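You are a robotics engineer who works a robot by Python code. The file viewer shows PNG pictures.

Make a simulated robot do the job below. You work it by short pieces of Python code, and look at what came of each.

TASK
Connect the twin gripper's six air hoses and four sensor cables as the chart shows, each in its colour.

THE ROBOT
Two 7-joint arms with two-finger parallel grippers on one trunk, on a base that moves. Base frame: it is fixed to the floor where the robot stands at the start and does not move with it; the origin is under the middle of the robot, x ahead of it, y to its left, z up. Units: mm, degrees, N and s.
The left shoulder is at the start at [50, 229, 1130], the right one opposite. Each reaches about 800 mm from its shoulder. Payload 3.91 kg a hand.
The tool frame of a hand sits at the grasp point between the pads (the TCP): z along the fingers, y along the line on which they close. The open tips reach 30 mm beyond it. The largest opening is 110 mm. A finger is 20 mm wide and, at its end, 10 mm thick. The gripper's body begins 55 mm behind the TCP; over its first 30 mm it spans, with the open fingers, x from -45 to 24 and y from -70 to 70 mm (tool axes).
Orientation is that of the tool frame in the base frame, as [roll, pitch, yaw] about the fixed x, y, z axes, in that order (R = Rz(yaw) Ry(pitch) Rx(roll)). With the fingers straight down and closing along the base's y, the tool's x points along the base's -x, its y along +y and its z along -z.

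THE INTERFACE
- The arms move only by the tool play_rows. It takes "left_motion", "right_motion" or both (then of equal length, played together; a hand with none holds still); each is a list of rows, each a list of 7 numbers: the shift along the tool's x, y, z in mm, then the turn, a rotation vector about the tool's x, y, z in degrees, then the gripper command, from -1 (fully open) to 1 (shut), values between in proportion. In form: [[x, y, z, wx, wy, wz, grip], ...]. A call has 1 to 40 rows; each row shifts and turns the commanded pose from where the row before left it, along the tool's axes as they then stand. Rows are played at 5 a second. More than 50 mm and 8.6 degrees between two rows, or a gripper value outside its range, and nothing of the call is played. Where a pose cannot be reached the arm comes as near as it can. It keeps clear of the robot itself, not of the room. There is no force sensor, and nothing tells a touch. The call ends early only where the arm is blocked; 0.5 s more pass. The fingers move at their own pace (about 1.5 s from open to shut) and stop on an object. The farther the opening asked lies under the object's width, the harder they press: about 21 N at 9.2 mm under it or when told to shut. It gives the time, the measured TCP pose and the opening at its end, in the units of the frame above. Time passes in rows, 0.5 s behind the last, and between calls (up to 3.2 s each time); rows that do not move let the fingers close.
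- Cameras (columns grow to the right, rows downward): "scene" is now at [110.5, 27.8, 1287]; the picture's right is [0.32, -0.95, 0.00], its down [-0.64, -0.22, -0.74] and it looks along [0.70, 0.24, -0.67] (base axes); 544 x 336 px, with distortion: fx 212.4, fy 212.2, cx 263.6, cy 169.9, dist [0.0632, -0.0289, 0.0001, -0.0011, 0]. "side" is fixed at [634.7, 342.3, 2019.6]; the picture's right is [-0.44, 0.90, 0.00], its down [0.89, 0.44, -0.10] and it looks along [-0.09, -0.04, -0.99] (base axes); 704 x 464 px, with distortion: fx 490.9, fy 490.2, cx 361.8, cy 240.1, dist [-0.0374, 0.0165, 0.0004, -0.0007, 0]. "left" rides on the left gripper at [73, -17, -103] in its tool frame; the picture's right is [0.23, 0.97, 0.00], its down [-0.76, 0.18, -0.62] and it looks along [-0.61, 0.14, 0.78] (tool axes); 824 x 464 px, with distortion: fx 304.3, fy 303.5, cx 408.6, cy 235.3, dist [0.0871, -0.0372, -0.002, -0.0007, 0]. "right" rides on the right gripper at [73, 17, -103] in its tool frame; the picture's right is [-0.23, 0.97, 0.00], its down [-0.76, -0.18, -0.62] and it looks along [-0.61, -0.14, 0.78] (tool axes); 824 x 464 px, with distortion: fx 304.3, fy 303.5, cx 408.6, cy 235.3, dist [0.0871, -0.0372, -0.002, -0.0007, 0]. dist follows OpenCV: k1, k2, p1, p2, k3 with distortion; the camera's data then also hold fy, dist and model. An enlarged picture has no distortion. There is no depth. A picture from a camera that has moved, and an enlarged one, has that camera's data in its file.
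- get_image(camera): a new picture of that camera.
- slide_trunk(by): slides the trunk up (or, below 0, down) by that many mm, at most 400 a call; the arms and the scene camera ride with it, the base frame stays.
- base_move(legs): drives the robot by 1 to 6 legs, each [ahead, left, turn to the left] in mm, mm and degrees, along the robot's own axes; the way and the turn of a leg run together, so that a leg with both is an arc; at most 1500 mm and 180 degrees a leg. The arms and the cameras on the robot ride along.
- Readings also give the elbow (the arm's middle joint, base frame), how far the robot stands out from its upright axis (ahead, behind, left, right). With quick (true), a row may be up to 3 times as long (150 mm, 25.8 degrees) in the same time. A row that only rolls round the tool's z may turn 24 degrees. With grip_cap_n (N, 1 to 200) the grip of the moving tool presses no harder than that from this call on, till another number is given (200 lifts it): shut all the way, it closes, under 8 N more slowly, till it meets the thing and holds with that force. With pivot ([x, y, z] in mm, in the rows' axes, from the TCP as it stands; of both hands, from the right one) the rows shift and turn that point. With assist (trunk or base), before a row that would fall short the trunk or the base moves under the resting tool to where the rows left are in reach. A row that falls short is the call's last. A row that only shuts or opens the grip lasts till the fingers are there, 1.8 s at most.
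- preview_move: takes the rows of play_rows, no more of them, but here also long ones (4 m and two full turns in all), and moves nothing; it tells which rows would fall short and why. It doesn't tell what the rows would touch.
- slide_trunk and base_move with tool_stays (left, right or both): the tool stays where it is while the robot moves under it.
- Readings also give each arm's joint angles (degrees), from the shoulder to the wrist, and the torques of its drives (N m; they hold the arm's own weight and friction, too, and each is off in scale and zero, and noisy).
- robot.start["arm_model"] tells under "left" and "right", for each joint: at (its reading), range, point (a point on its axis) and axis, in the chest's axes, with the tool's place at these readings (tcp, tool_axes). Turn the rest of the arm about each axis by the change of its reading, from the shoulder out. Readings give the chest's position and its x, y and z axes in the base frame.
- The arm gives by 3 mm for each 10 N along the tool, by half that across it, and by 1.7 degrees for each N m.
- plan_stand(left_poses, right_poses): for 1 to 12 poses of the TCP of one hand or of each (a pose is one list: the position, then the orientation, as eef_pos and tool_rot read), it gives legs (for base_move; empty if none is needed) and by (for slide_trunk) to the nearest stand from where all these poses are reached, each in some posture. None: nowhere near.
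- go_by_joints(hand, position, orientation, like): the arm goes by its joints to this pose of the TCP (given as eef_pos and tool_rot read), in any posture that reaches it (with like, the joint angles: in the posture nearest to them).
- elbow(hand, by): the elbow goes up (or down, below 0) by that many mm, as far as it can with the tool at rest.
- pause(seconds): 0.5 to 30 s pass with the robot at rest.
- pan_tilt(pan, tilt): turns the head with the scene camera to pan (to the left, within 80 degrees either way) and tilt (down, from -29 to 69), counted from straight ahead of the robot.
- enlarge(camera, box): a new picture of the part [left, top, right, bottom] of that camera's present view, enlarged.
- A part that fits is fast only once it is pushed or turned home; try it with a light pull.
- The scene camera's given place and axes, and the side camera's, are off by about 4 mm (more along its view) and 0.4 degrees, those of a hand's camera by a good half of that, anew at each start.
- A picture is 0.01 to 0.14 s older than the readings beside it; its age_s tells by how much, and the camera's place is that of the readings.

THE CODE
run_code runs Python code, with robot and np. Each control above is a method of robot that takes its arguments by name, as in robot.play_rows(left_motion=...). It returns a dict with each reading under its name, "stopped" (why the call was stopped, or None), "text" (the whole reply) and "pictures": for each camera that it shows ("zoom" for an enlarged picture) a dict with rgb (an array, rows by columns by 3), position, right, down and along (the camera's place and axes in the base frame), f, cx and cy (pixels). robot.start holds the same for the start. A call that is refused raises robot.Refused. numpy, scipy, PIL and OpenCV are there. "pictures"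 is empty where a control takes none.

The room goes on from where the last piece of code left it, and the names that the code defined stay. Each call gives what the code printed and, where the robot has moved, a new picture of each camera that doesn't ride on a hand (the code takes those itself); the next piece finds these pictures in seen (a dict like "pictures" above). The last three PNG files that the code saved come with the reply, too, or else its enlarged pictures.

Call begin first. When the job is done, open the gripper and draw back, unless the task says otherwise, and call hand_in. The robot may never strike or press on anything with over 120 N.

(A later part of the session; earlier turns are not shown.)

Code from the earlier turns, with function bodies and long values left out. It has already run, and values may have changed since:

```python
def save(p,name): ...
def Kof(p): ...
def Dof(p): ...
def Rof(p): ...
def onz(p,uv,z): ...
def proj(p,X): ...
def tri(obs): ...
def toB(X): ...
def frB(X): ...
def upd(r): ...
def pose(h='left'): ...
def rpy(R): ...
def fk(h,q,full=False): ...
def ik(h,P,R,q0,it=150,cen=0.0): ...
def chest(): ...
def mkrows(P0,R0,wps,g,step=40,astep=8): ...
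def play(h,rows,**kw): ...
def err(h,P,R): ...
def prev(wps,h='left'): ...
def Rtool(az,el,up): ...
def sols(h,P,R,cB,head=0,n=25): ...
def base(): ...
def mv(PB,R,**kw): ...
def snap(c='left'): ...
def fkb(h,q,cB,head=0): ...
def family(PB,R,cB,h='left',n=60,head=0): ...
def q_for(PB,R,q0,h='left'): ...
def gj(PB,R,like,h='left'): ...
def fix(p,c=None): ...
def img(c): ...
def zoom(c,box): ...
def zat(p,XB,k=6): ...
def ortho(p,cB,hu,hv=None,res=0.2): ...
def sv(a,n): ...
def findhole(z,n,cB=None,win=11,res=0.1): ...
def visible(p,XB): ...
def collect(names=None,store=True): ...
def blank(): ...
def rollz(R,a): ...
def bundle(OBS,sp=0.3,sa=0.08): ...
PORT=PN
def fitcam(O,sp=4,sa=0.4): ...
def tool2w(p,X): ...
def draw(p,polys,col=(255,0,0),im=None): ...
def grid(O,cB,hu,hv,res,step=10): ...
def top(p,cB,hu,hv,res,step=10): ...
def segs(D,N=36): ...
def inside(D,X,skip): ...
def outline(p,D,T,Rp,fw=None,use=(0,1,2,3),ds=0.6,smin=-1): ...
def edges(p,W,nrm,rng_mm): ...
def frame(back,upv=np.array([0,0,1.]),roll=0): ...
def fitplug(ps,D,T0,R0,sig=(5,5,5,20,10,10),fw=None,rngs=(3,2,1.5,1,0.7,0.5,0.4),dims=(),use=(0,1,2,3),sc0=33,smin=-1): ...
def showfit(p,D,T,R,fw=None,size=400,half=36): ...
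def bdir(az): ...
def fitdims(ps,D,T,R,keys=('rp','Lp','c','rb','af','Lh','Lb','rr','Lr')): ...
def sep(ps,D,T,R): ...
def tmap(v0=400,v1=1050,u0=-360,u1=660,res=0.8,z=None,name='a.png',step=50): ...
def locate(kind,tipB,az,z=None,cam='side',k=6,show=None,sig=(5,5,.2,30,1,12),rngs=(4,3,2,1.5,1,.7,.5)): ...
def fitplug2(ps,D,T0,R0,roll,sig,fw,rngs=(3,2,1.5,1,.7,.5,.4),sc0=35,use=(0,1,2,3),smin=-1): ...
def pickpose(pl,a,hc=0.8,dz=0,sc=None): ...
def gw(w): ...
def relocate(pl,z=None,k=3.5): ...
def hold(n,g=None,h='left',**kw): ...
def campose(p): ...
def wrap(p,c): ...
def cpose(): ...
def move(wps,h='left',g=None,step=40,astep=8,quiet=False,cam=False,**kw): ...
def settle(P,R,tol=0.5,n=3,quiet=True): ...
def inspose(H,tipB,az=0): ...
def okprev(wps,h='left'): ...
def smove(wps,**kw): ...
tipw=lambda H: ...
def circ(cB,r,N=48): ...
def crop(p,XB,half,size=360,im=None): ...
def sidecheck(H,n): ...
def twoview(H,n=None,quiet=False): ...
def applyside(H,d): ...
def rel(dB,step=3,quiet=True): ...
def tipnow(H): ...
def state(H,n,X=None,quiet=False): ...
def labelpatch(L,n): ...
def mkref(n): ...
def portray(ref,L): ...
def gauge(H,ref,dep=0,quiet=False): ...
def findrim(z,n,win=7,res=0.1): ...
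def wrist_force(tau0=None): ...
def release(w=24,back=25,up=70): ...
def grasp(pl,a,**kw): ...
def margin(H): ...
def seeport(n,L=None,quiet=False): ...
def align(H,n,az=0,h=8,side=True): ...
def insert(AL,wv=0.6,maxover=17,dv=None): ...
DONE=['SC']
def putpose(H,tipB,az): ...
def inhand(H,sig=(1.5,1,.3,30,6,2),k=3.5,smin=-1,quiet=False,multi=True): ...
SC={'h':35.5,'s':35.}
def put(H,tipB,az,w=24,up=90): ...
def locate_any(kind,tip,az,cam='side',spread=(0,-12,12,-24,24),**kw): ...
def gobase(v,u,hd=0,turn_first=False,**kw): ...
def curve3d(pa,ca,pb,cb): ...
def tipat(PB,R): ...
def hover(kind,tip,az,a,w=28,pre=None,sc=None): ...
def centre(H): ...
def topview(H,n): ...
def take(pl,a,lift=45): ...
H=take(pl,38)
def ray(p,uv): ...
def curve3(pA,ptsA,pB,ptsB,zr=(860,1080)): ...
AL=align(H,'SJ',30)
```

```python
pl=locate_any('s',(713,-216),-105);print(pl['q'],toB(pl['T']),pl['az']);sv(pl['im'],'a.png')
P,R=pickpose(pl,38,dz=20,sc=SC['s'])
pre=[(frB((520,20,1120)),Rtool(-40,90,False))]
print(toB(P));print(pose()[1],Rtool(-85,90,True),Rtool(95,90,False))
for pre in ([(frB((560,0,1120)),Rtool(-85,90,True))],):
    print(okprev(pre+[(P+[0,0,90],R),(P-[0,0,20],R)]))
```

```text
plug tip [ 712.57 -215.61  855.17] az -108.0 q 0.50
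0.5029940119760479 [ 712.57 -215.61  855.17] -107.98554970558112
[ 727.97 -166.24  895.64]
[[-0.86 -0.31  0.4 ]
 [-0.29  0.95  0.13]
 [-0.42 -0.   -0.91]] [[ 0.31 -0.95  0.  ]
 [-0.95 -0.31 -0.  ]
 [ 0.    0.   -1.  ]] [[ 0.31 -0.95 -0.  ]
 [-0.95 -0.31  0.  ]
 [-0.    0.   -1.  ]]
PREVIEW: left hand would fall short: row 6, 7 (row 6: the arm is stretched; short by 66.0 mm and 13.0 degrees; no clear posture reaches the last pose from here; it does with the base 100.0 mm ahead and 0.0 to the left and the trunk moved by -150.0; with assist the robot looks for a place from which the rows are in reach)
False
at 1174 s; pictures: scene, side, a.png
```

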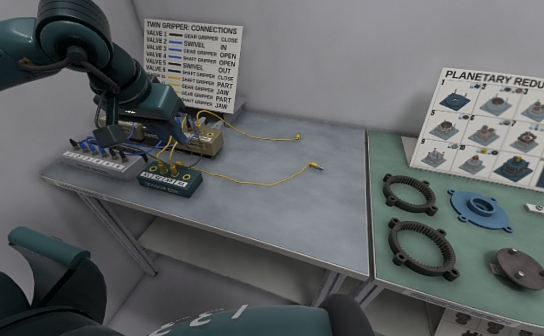

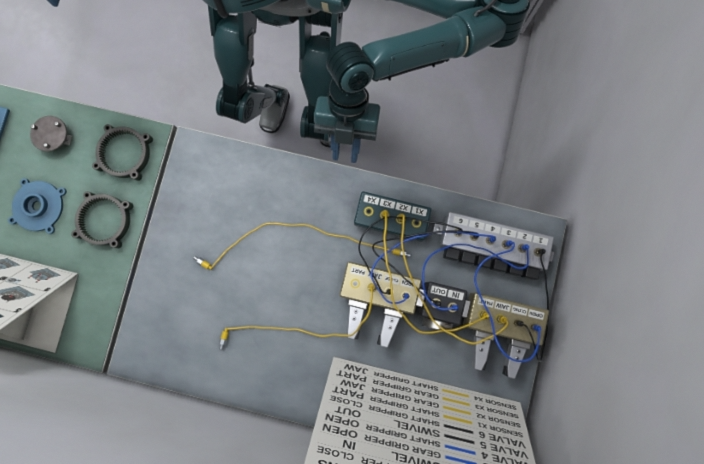

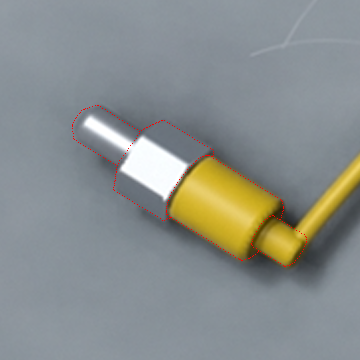

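```python
gobase(95,-170,-30)
pre=[(frB((640,-80,1100)),Rtool(-85,90,True))]
print(okprev(pre+[(P+[0,0,90],R),(P-[0,0,20],R)]))
```

```text
base [  92.87 -166.12  -30.6 ] hand [ 583.39  -90.23 1101.5 ]
True
at 1176 s; pictures: scene, side
```

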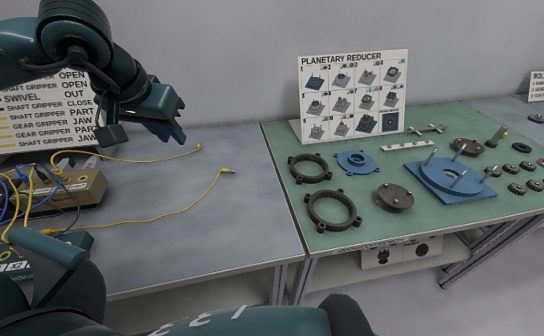

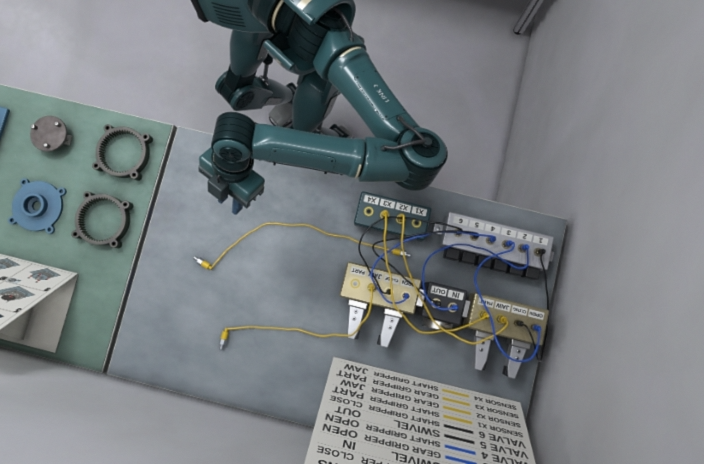

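```python
pl=hover('s',(712.6,-215.6),-108,38,w=30,pre=pre)
```

```text
plug tip [ 712.53 -215.53  855.33] az -108.1 q 0.49
left at B [ 727.8 -168.8  896.1] err 2.6 0.1 w 30.0 q [ 77.  57. -99.  63. -30.  63. -96.] elb [ 536.  128. 1120.]
plug tip [ 711.16 -214.6   855.76] az -108.4 pitch 0.2 q 0.62
at 1182 s; pictures: scene, side, a.png
```

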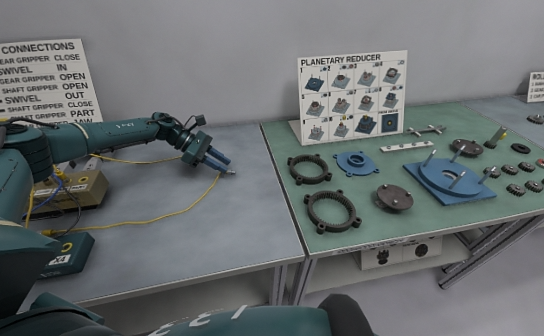

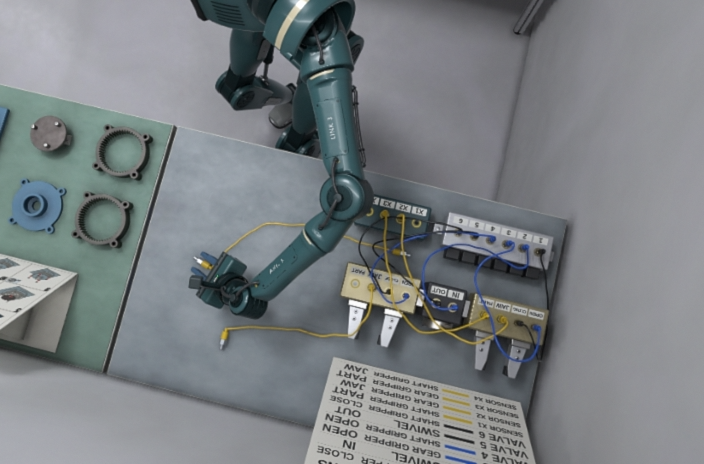

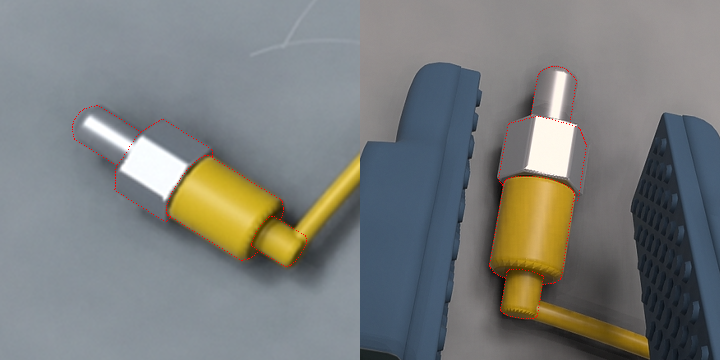

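```python
H=take(pl,38,lift=30)
```

```text
plug tip [ 712.55 -215.79  855.7 ] az -108.6 pitch -0.1 q 0.69
down [1.38 1.53 1.6 ] [-0.2   2.88  2.38]
plug tip [ 715.53 -216.07  855.77] az -104.9 pitch -0.0 q 0.56
width 13.3 in hand tip [16.12 -2.74 53.57] axis [ 0.61 -0.06  0.79] corner margin 6.1
in hand: change [-0.14 -0.02  0.    7.76  0.19  0.14] q 0.87 tip [16.3  -0.11 53.6 ] axis [ 0.62 -0.    0.79] w 13.3
at 1186 s; pictures: scene, side, a.png
```

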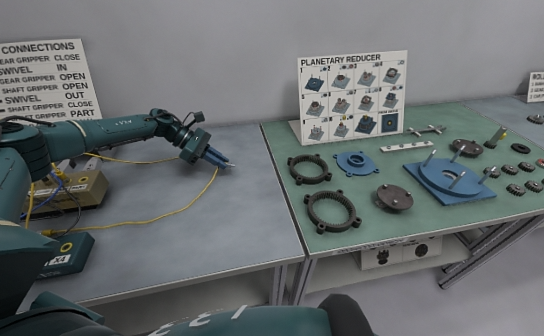

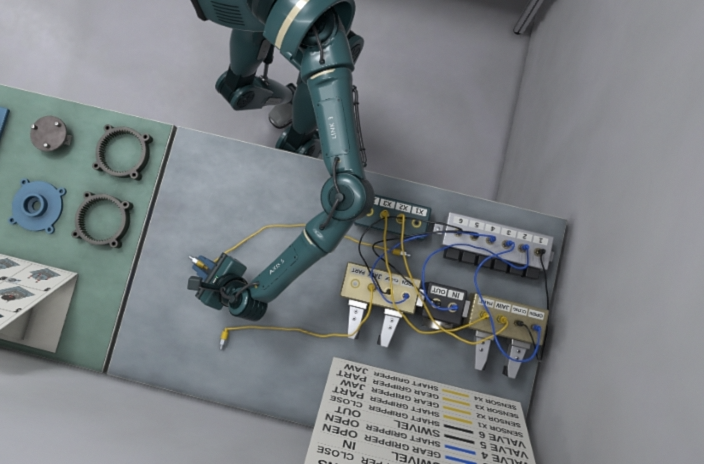

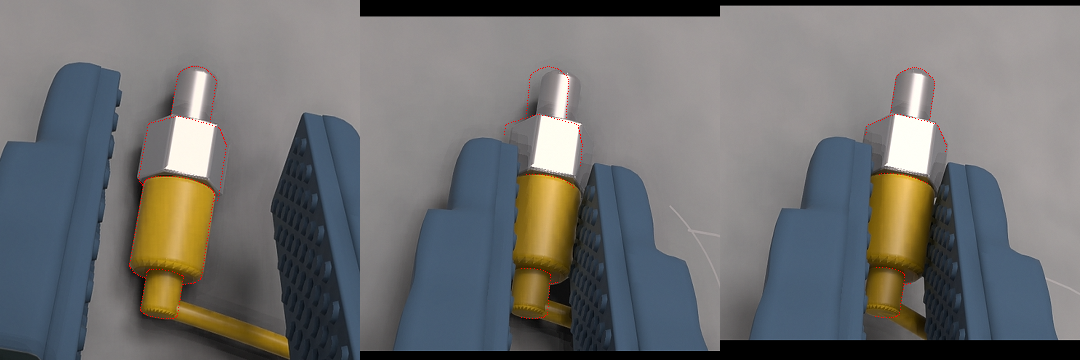

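```python
R=Rtool(-100,45,True)
smove([(frB((680,-220,950)),R),(frB((610,-330,960)),R)],step=12)
tmap(400,1050,-460,400,res=0.9,name='a.png')
```

```text
left at B [ 609.5 -330.1  960.3] err 0.6 0.3 w 13.3 q [  94.   48. -110.   96.  -60.   33.  -41.] elb [ 554.   78. 1179.]
at 1190 s; pictures: scene, side, a.png
```

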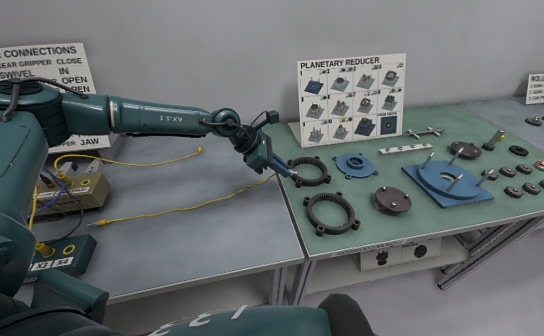

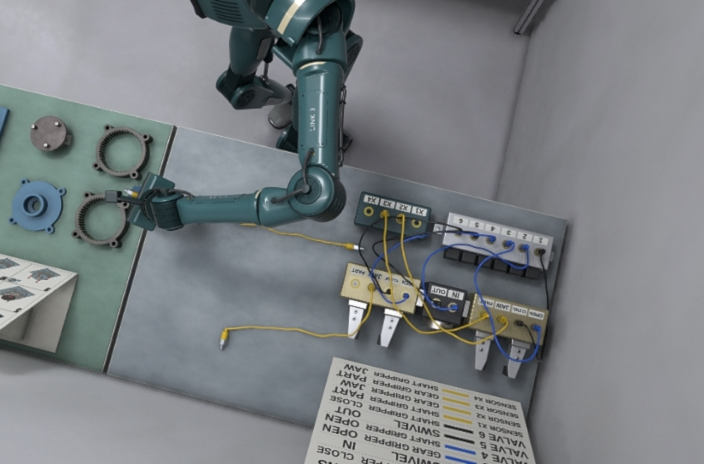

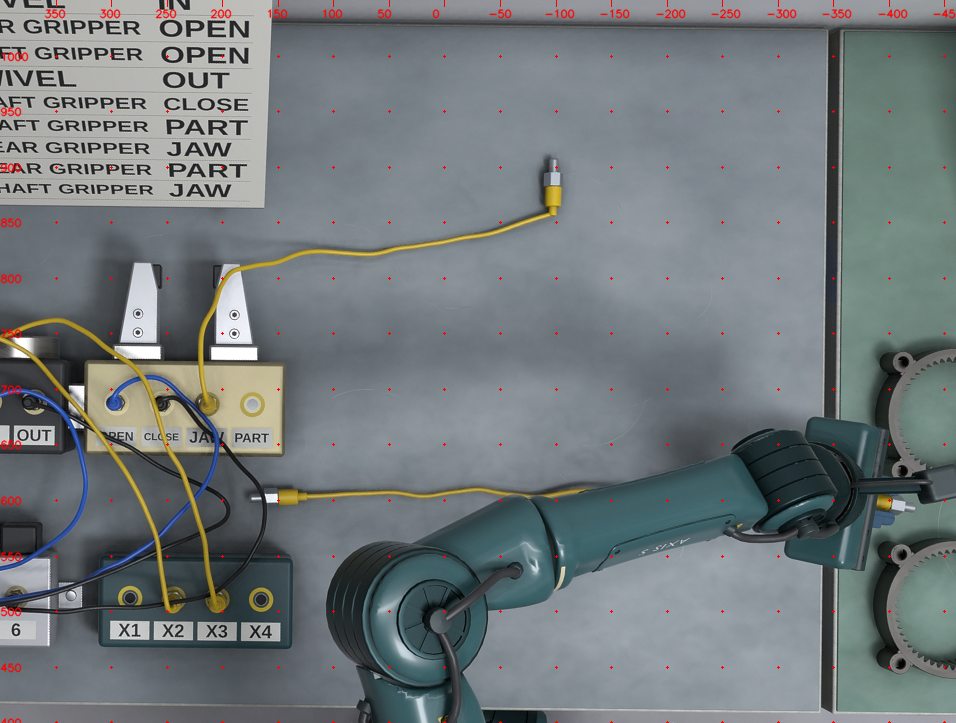

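```python
R=Rtool(-100,45,True)
smove([(frB((605,-330,1100)),R)],step=12)
upd(robot.slide_trunk(by=100));print(toB(pose()[0]))
R2=Rtool(-90,40,True)
wps=[(frB((580,-280,1300)),R2),(frB((545,-190,1380)),R2),(frB((535,-170,1425)),R2)]
print(okprev(wps))
```

```text
left at B [ 604.2 -329.9 1101.4] err 1.6 0.5 w 13.3 q [ 111.   49. -106.   98.  -55.   48.  -30.] elb [ 544.   90. 1238.]
[ 603.91 -330.29 1199.4 ]
True
at 1195 s; pictures: scene, side
```

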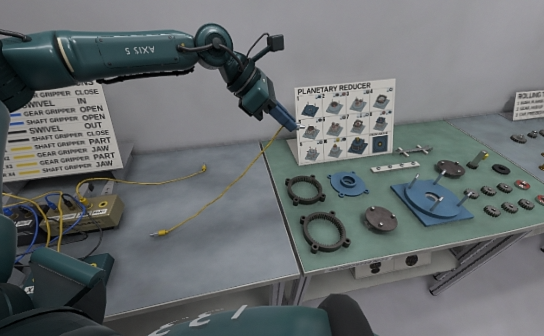

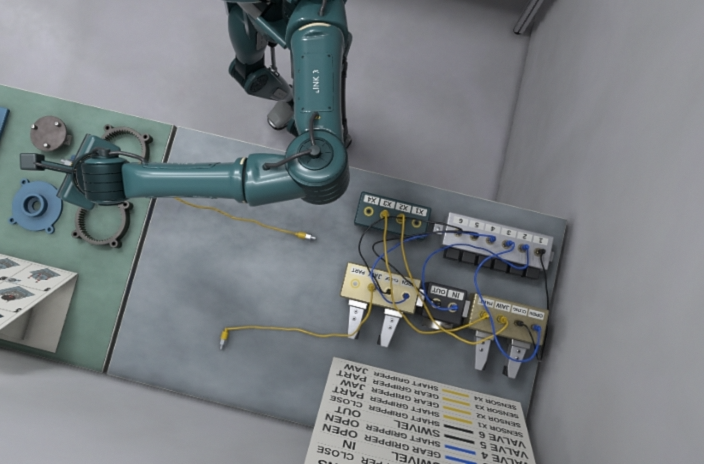

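```python
smove(wps,step=10);hold(8)
Sc=img('scene');sv(zat(Sc,np.array([535,-160,900]),3)['rgb'],'a.png')
```

```text
left at B [ 535.9 -171.4 1426.7] err 2.4 0.2 w 13.3 q [142.  68. -94. 105. -46.  76. -10.] elb [ 470.  202. 1365.]
at 1204 s; pictures: scene, side, a.png
```

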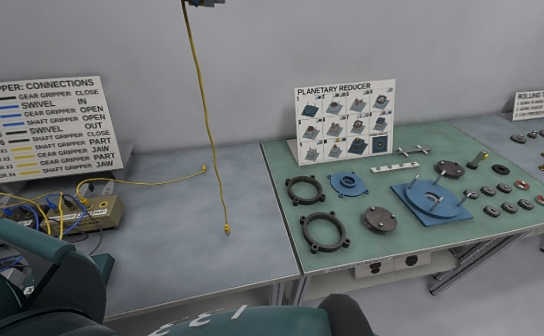

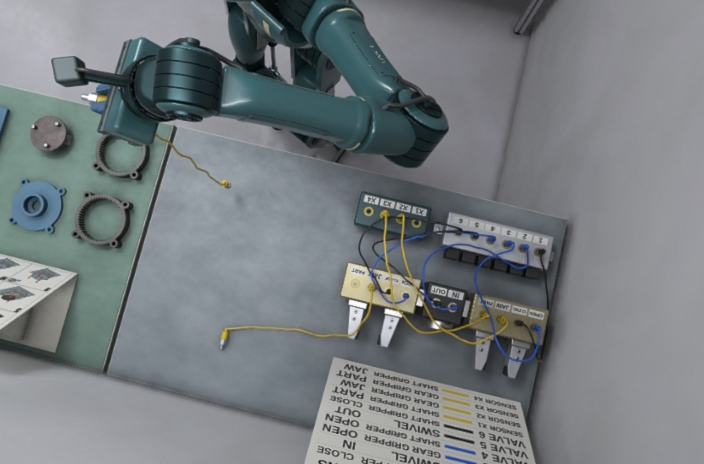

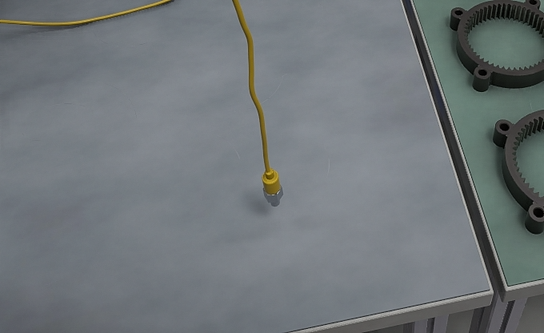

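```python
smove([(frB((585,-190,1425)),R2)],step=6);hold(8)
smove([(frB((583,-170,1402)),R2),(frB((578,-120,1378)),R2),(frB((570,-60,1335)),R2),(frB((565,-30,1290)),R2)],step=7)
Sc=img('scene');sv(zat(Sc,np.array([580,-150,870]),3)['rgb'],'a.png')
```

```text
left at B [ 584.9 -189.8 1425.6] err 0.7 0.3 w 13.3 q [136.  64. -95.  96. -48.  76. -17.] elb [ 486.  182. 1374.]
left at B [ 566.4  -27.8 1291.9] err 3.2 0.1 w 13.3 q [134. 100. -97. 114. -50.  85. -33.] elb [ 388.  285. 1235.]
at 1219 s; pictures: scene, side, a.png
```

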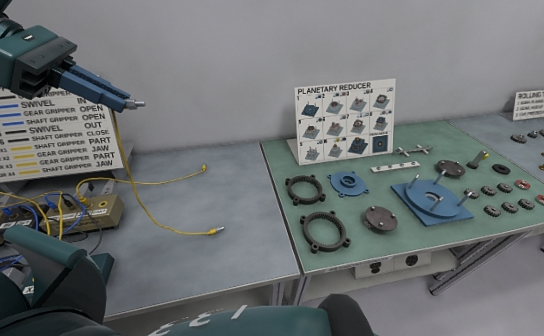

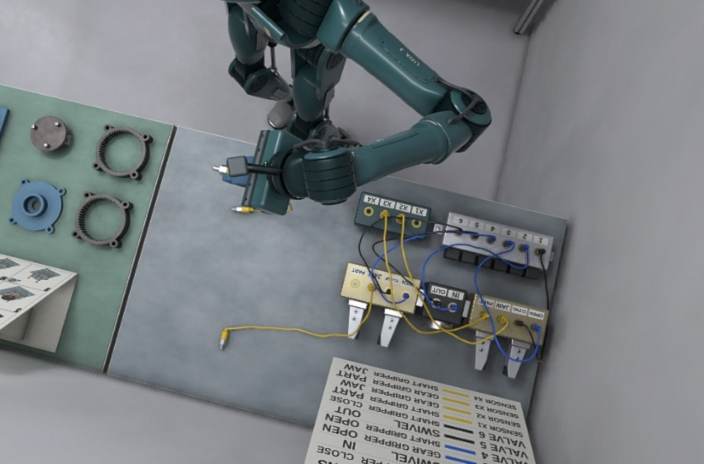

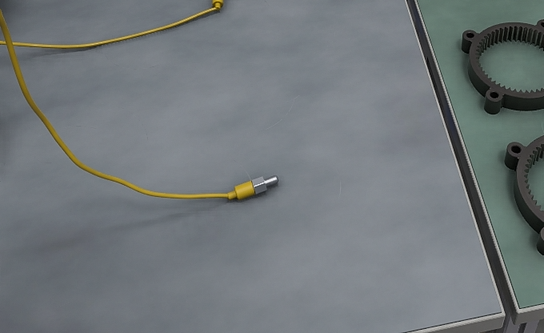

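```python
smove([(frB((570,-20,1270)),Rtool(-95,65,True))],step=10)
upd(robot.slide_trunk(by=-100));print(toB(pose()[0]))
gobase(55,-205,0,tool_stays='left')
wps=[(frB((580,30,1130)),Rtool(50,85,False)),inspose(H,[640,120,1010],20)]
print(okprev(wps+[inspose(H,PORT['SP']+[0,0,-16],20)]))
```

```text
left at B [ 569.7  -19.9 1270.9] err 1.0 0.4 w 13.3 q [130.  89. -94. 112. -59. 102. -31.] elb [ 426.  261. 1277.]
[ 570.09  -19.99 1171.  ]
base [  56.58 -209.23    0.1 ] hand [ 570.17  -20.11 1170.7 ]
True
at 1228 s; pictures: scene, side
```

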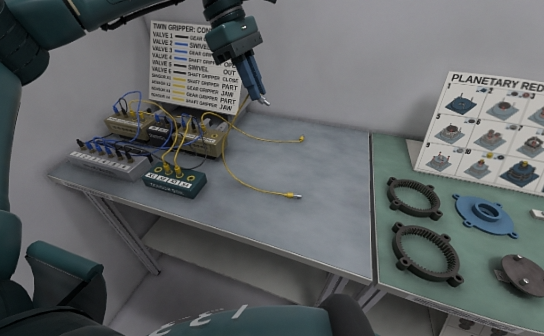

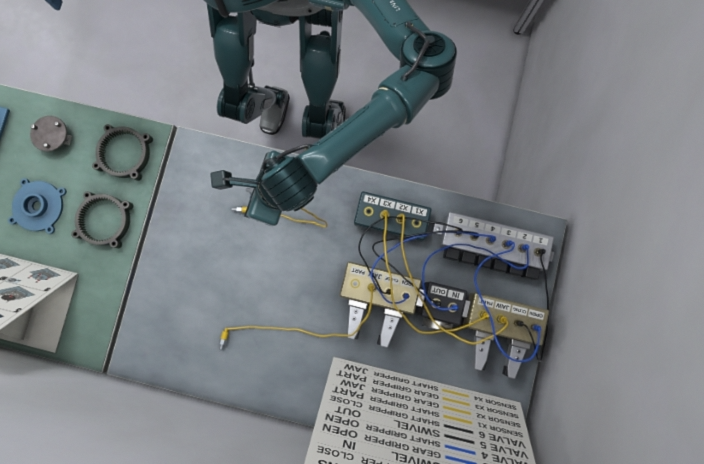

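```python
smove(wps,step=15)
smove([inspose(H,[680,160,975],25),inspose(H,PORT['SP']+[0,0,22],25)],step=10)
L=img('left');z=zat(L,np.array([687,180,945]),2.0);sv(z['rgb'],'b.png')
S=img('side');z1=zat(S,np.array([660,120,960]),3);sv(z1['rgb'],'c.png');print(tipw(H))
```

```text
left at B [ 620.9  112.4 1061.2] err 1.2 0.2 w 13.3 q [ 115.   55. -114.  103. -113.   70. -107.] elb [ 283.  269. 1238.]
left at B [ 667.2  166.1 1005.3] err 2.8 0.5 w 13.3 q [ 108.   52. -118.   88. -115.   60. -109.] elb [ 301.  258. 1216.]
[685.71 174.48 953.09]
at 1234 s; pictures: scene, side, b.png, c.png
```

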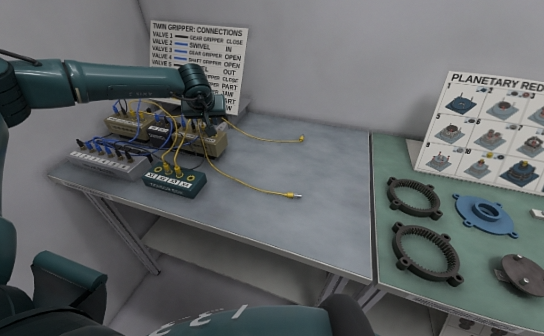

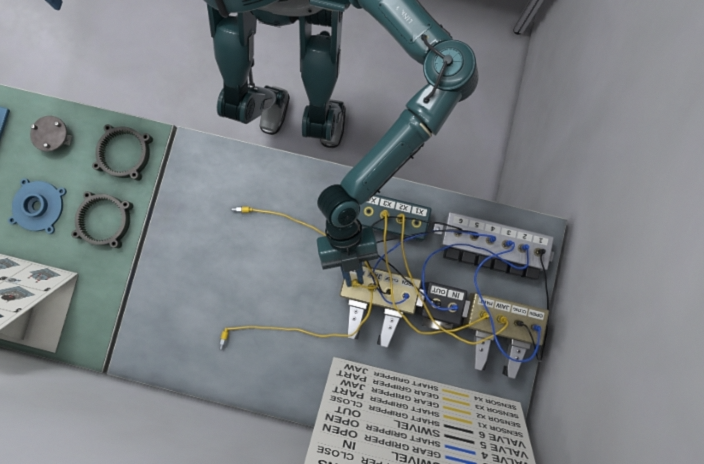

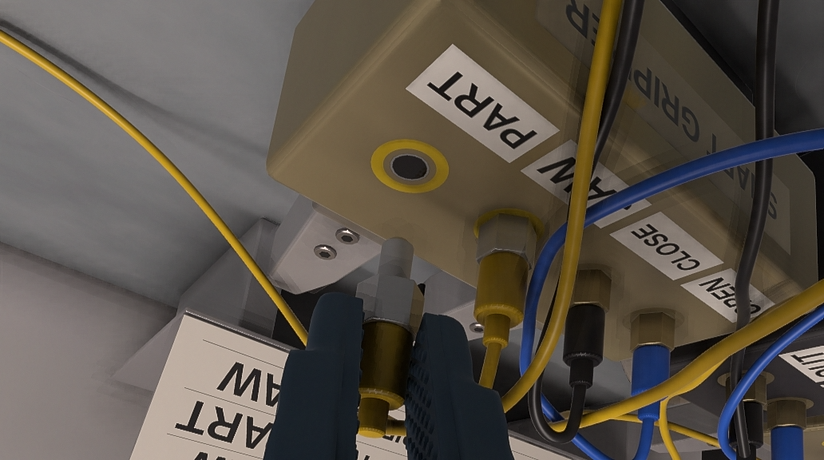

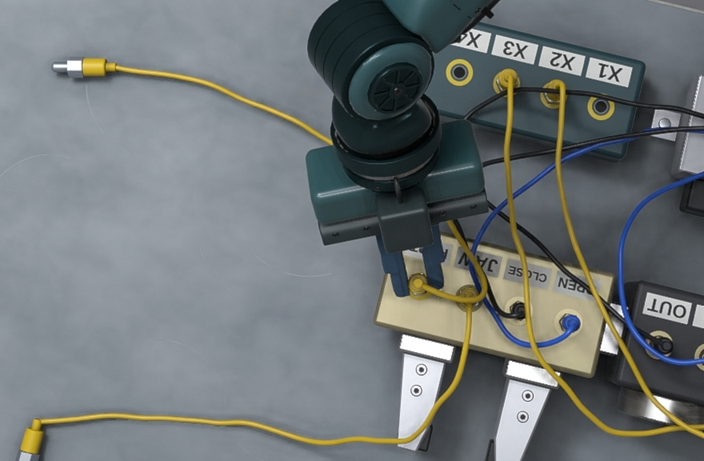

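```python
AL=align(H,'SP',25)
```

```text
in hand: change [-0.11 -0.04  0.03  4.85  0.1  -0.06] q 0.90 tip [16.44 -0.12 53.64] axis [ 0.62 -0.    0.79] w 13.3
port SP seen off by [0.87 0.23 1.27] score 0.61
tip rel (hand cam) [-0.06 -1.26  7.34] margin 6.2
top view: tip rel [-0.69 -1.63  8.61] vs kinematics [-1.5 -0.6  0. ] q 0.92
at 1235 s; pictures: scene, side, a.png
```

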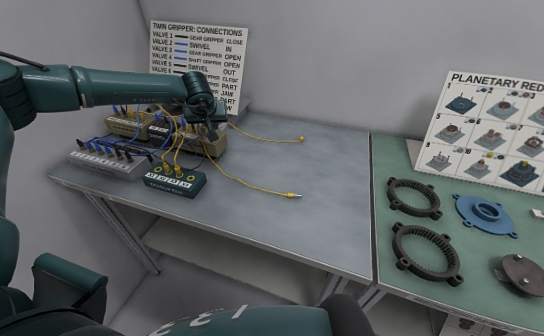

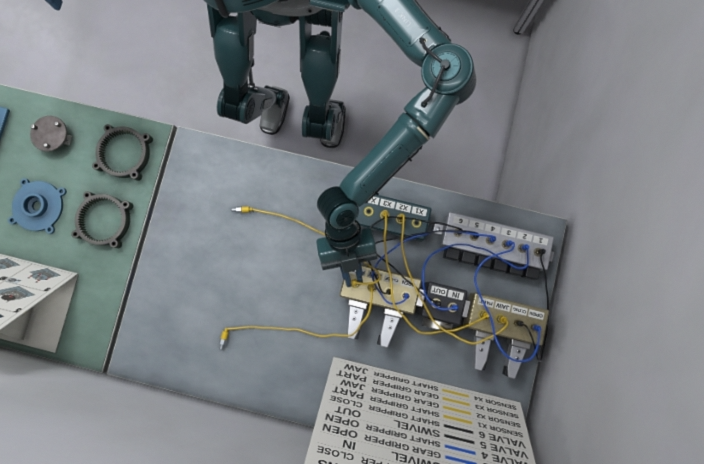

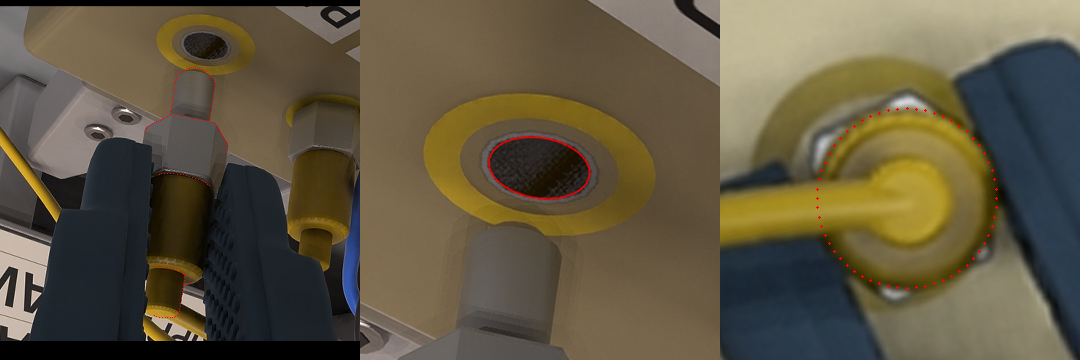

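```python
ok=insert(AL,wv=0.5)
```

```text
depth -5.0 hole-axis [ 0.18 -0.29 -0.  ] match 0.99 tilt [0.14 0.03] slip [-0.01 -0.05  0.07 -0.07] q 0.87 w 13.3
cmd,depth,slip,pitch [(-1.0, -0.2, -0.0, -0.5), (3.0, 3.0, 0.0, 0.5), (7.0, 5.1, 0.0, 0.4), (10.0, 8.3, -0.0, 0.5), (13.0, 9.2, 0.0, 0.5), (16.0, 9.7, -0.0, 0.6), (19.0, 10.5, -0.0, 0.6), (22.0, 13.9, 0.1, -0.0)] tau [6.24, -2.06, 3.7, -0.89, 0.33, -0.34, 0.06]
depth 14.0 hole-axis [-0.04  0.07  0.  ] match 0.90 tilt [0.82 0.07] slip [ 0.04  0.09  0.31 -0.09] q 0.86 w 13.3
pull tau [15.37, -1.0, 8.55, -2.6, -1.09, -0.14, -0.08]
SEATED SP
at 1244 s; pictures: scene, side, a.png
```

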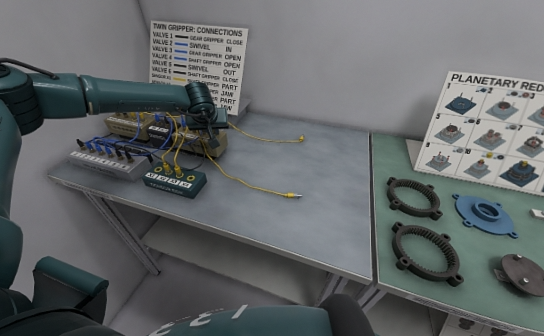

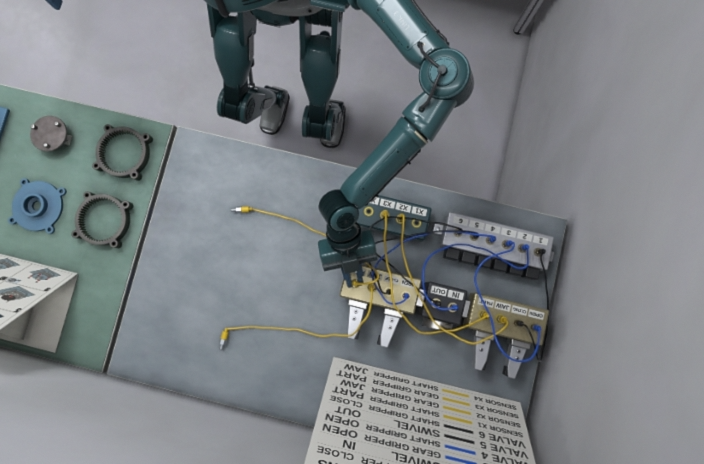

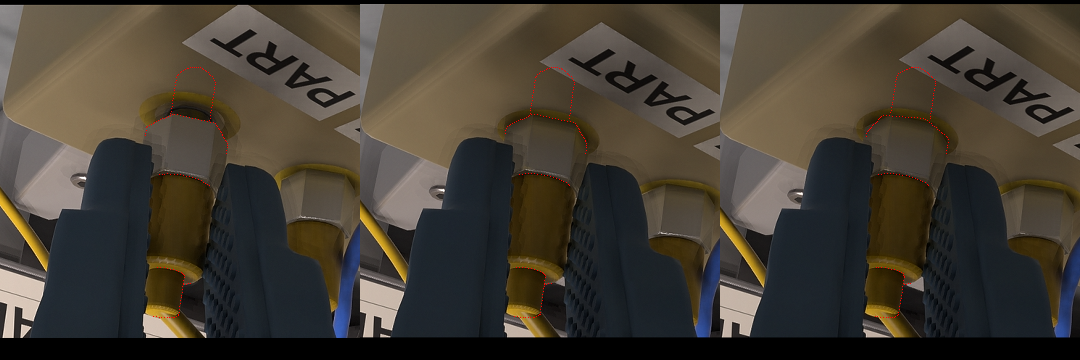

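```python
release(w=25);DONE.append('SP')
L=img('left');sv(L['rgb'],'b.png')
smove([(frB((560,120,1100)),Rtool(20,60,False))],step=20)
L=img('left');sv(L['rgb'],'c.png')
smove([(frB((420,100,1100)),Rtool(5,65,False))],step=25)
tmap(400,1050,-360,660,res=0.9,name='a.png')
```

```text
left at B [ 561.2  121.9 1101.5] err 2.7 0.4 w 25.3 q [ 122.   62. -111.  109. -101.   80. -113.] elb [ 248.  285. 1245.]
left at B [ 417.8  100.1 1098. ] err 3.0 0.1 w 25.3 q [ 127.   81. -104.  136.  -91.   89. -121.] elb [ 160.  326. 1199.]
at 1251 s; pictures: scene, side, b.png, c.png, a.png
```

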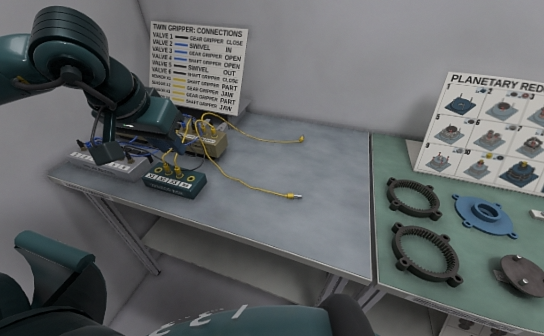

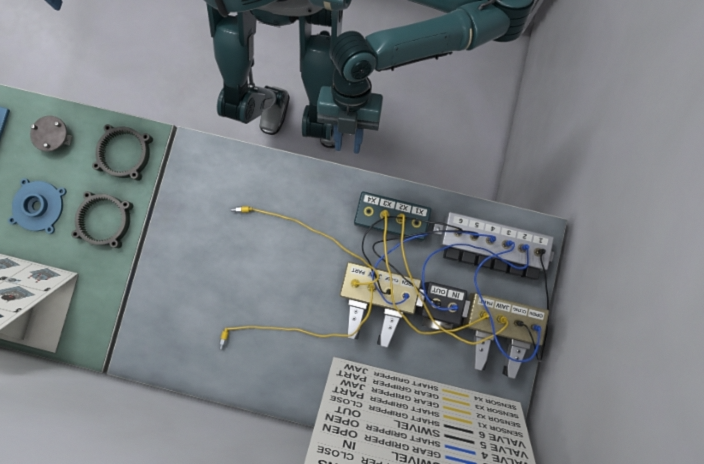

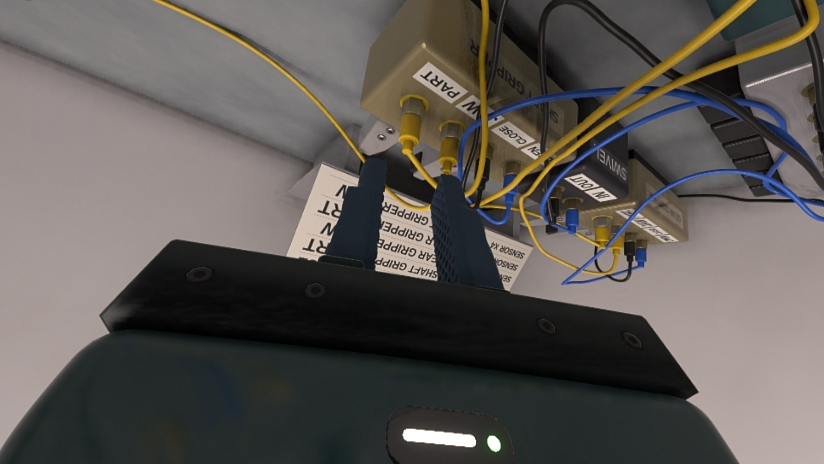

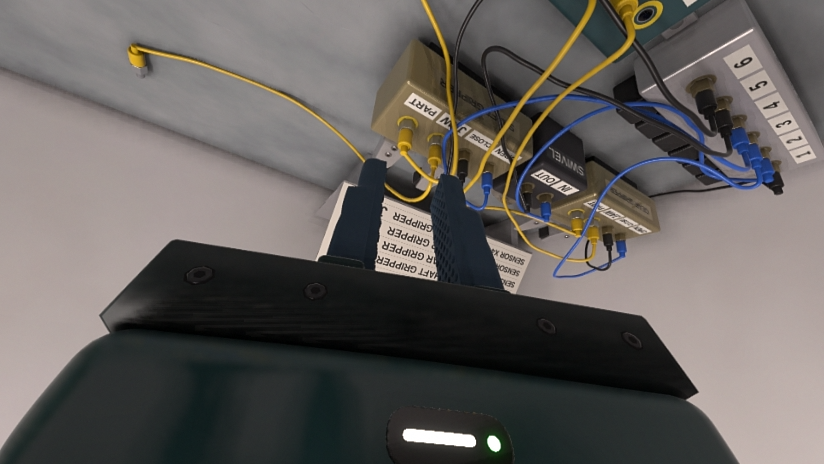

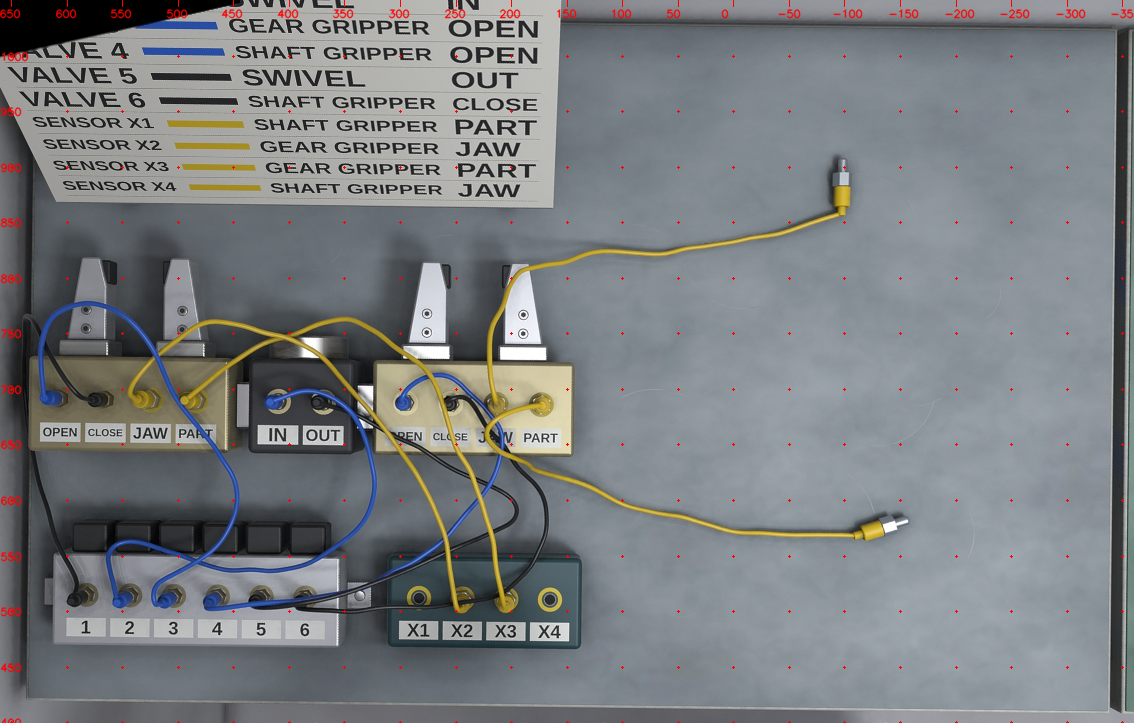

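```python
S=img('side');z1=zat(S,np.array([530,280,910]),5);sv(z1['rgb'],'a.png')
L=img('left');z2=zat(L,np.array([530,280,910]),2.2);sv(z2['rgb'],'b.png')
Sc=img('scene');z3=zat(Sc,np.array([530,280,910]),5);sv(z3['rgb'],'c.png')
```

```text
at 1251 s; pictures: a.png, b.png, c.png
```

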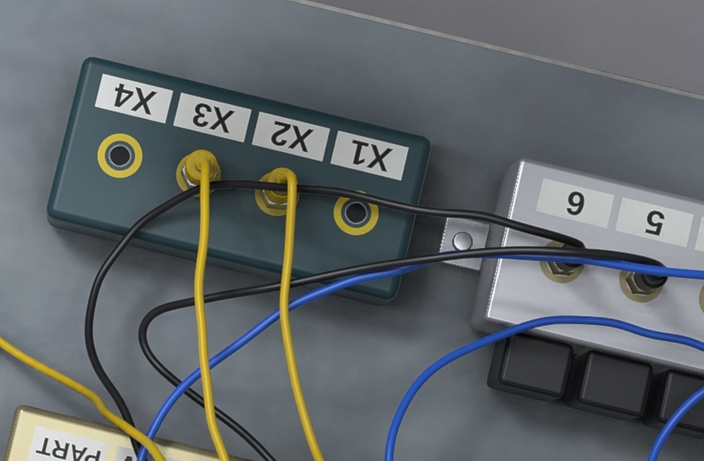

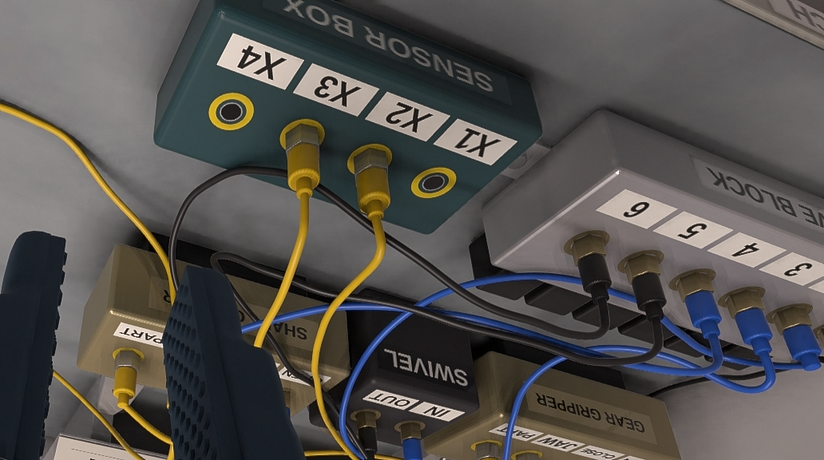

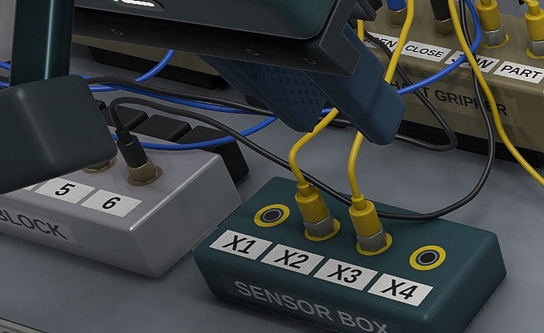

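```python
curve3(z1,[(140,225),(200,188),(250,185),(310,190),(355,195),(400,208),(450,213),(500,221),(560,240)],z2,[(175,250),(182,200),(215,177),(250,170),(287,173),(330,195),(380,232),(430,268),(480,303),(530,325),(580,337),(603,325),(603,295)])
curve3(z1,[(260,289),(340,274),(400,263),(480,252)],z2,[(215,258),(260,270),(330,290),(420,312),(500,340),(560,355),(620,361),(655,345)])
```

```text
(140, 225) [([547.0, 183.0, 893.0], 0.4)]
(200, 188) [([526.0, 206.0, 908.0], 0.1)]
(250, 185) [([522.0, 228.0, 921.0], 0.2)]
(310, 190) [([520.0, 254.0, 937.0], 0.5)]
(355, 195) [([520.0, 274.0, 947.0], 0.3)]
(400, 208) [([522.0, 294.0, 953.0], 0.6)]
(450, 213) [([520.0, 315.0, 960.0], 0.7)]
(500, 221) [([519.0, 337.0, 962.0], 0.7)]
(560, 240) [([520.0, 366.0, 953.0], 0.8)]
(260, 289) [([569.0, 242.0, 932.0], 0.5)]
(340, 274) [([555.0, 275.0, 942.0], 0.8)]
(400, 263) [([545.0, 299.0, 951.0], 0.8)]
(480, 252) [([535.0, 331.0, 963.0], 0.1)]
at 1251 s; pictures: none, as the robot has not moved
```

```python
pl=locate_any('s',(582,-157),-73);print(pl['q'],toB(pl['T']),pl['az']);sv(pl['im'],'a.png')
P,R=pickpose(pl,38,dz=20,sc=SC['s'])
pre=[(frB((500,0,1120)),Rtool(-85,90,True))]
print(okprev(pre+[(P+[0,0,90],R),(P-[0,0,20],R)]))
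```

```text
plug tip [ 583.2  -157.03  855.33] az -73.3 q 0.53
0.5267857142857143 [ 583.2  -157.03  855.33] -73.28809830648434
True
at 1251 s; pictures: scene, side, a.png
```

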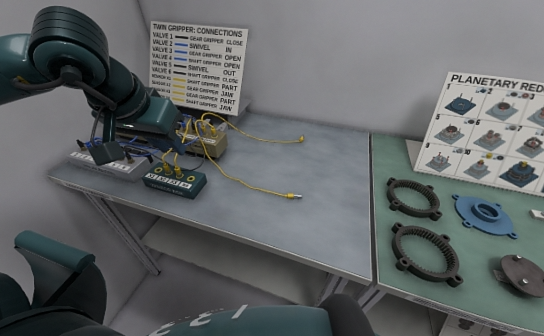

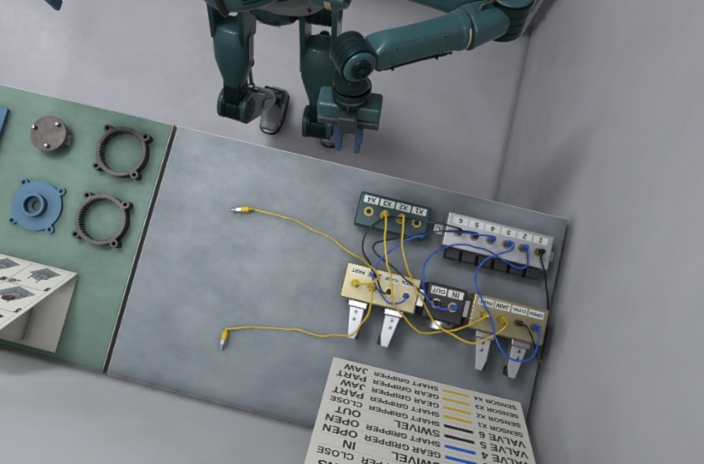

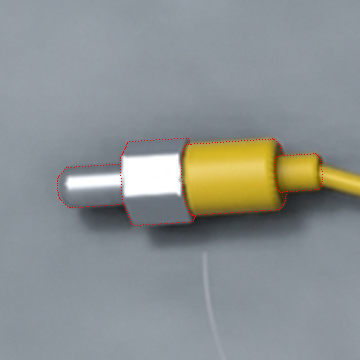

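```python
pl=hover('s',(583.2,-157),-73.3,38,w=30,pre=pre)
```

```text
plug tip [ 582.73 -156.95  855.58] az -74.3 q 0.44
left at B [ 571.6 -109.6  894.6] err 4.3 0.2 w 30.3 q [  77.   46. -100.   92.  -56.   30.  -58.] elb [ 327.  231. 1111.]
plug tip [ 585.04 -158.04  855.59] az -73.0 pitch -0.0 q 0.78
at 1256 s; pictures: scene, side, a.png
```

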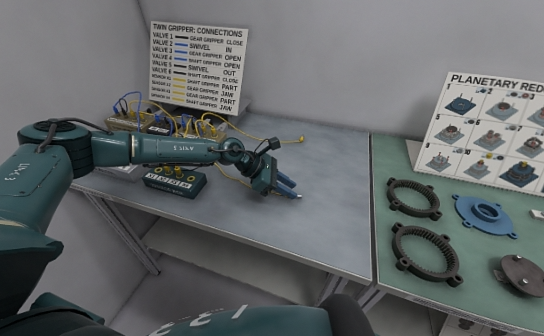

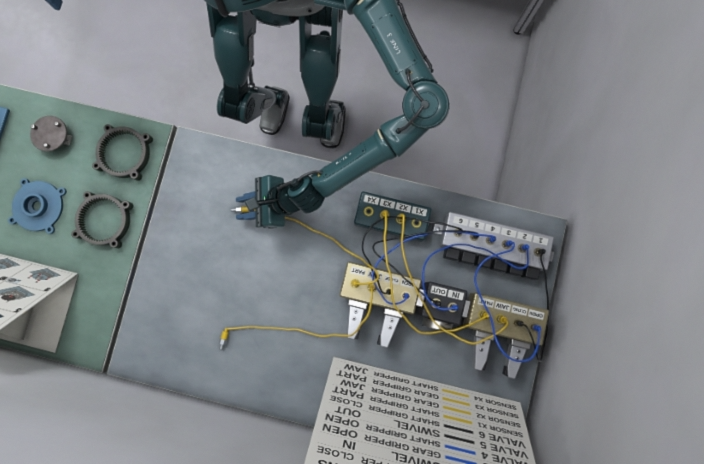

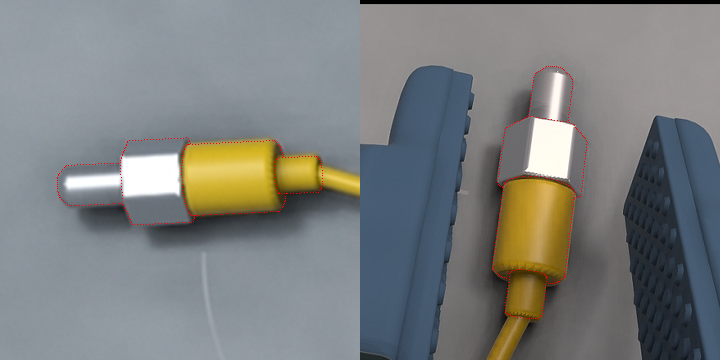

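```python
H=take(pl,38,lift=45)
wps=[(frB((560,-50,1050)),Rtool(-95,65,True)),(frB((520,70,1170)),Rtool(50,85,False))]
print(okprev(wps))
```

```text
plug tip [ 585.26 -157.51  855.55] az -72.9 pitch -0.1 q 0.70
down [-0.99  0.76  2.74] [-2.3   0.58  1.84]
plug tip [ 583.2  -158.51  855.61] az -73.1 pitch 0.0 q 0.69
width 13.3 in hand tip [16.22 -0.04 54.95] axis [ 0.62 -0.    0.79] corner margin 5.2
in hand: change [-0.03  0.07  0.    1.66  0.13 -0.04] q 0.75 tip [16.29  0.06 54.93] axis [0.62 0.   0.79] w 13.2
True
at 1260 s; pictures: scene, side, a.png
```

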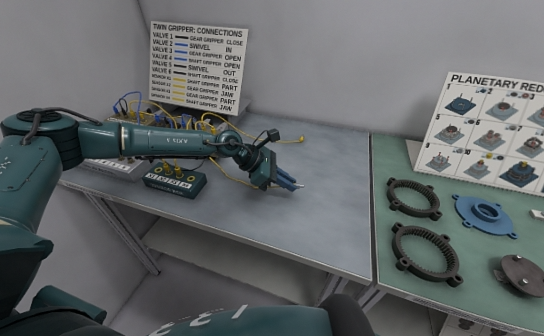

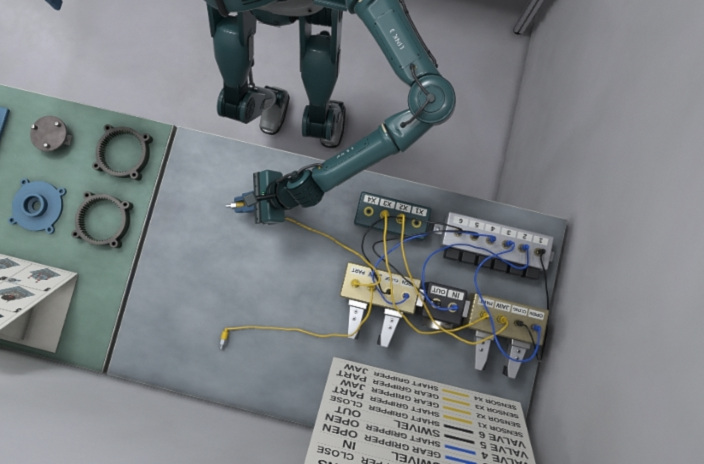

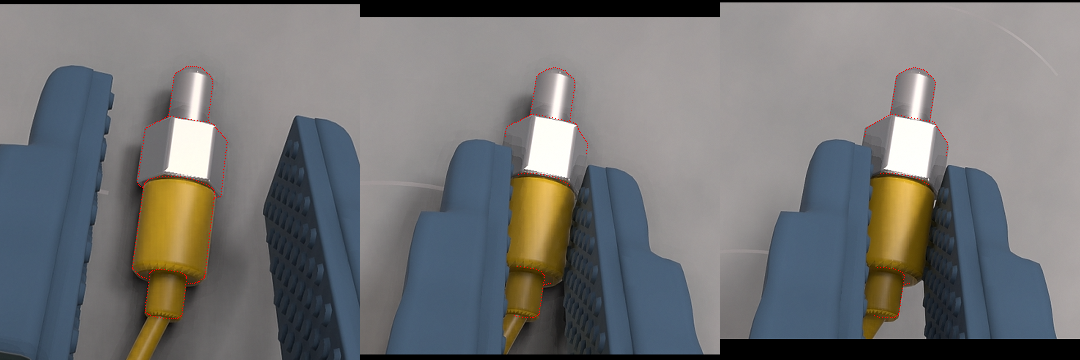

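```python
smove(wps,step=15)
gobase(20,-115,0,tool_stays='left')
wps=[inspose(H,[480,200,1110],20),inspose(H,[475,281,1040],15),inspose(H,[485,281,940],15)]
print(okprev(wps+[inspose(H,PORT['X1']+[0,0,20],15),inspose(H,PORT['X1']+[0,0,-25],15)]))
L=img('left');sv(L['rgb'],'a.png')
```

```text
left at B [ 519.4   72.4 1170.1] err 2.4 0.5 w 13.2 q [ 126.   50. -104.   93.  -71.  102.  -88.] elb [ 284.  246. 1290.]
base [  20.23 -111.75   -0.1 ] hand [ 519.51   71.61 1168.9 ]
True
at 1268 s; pictures: scene, side, a.png
```

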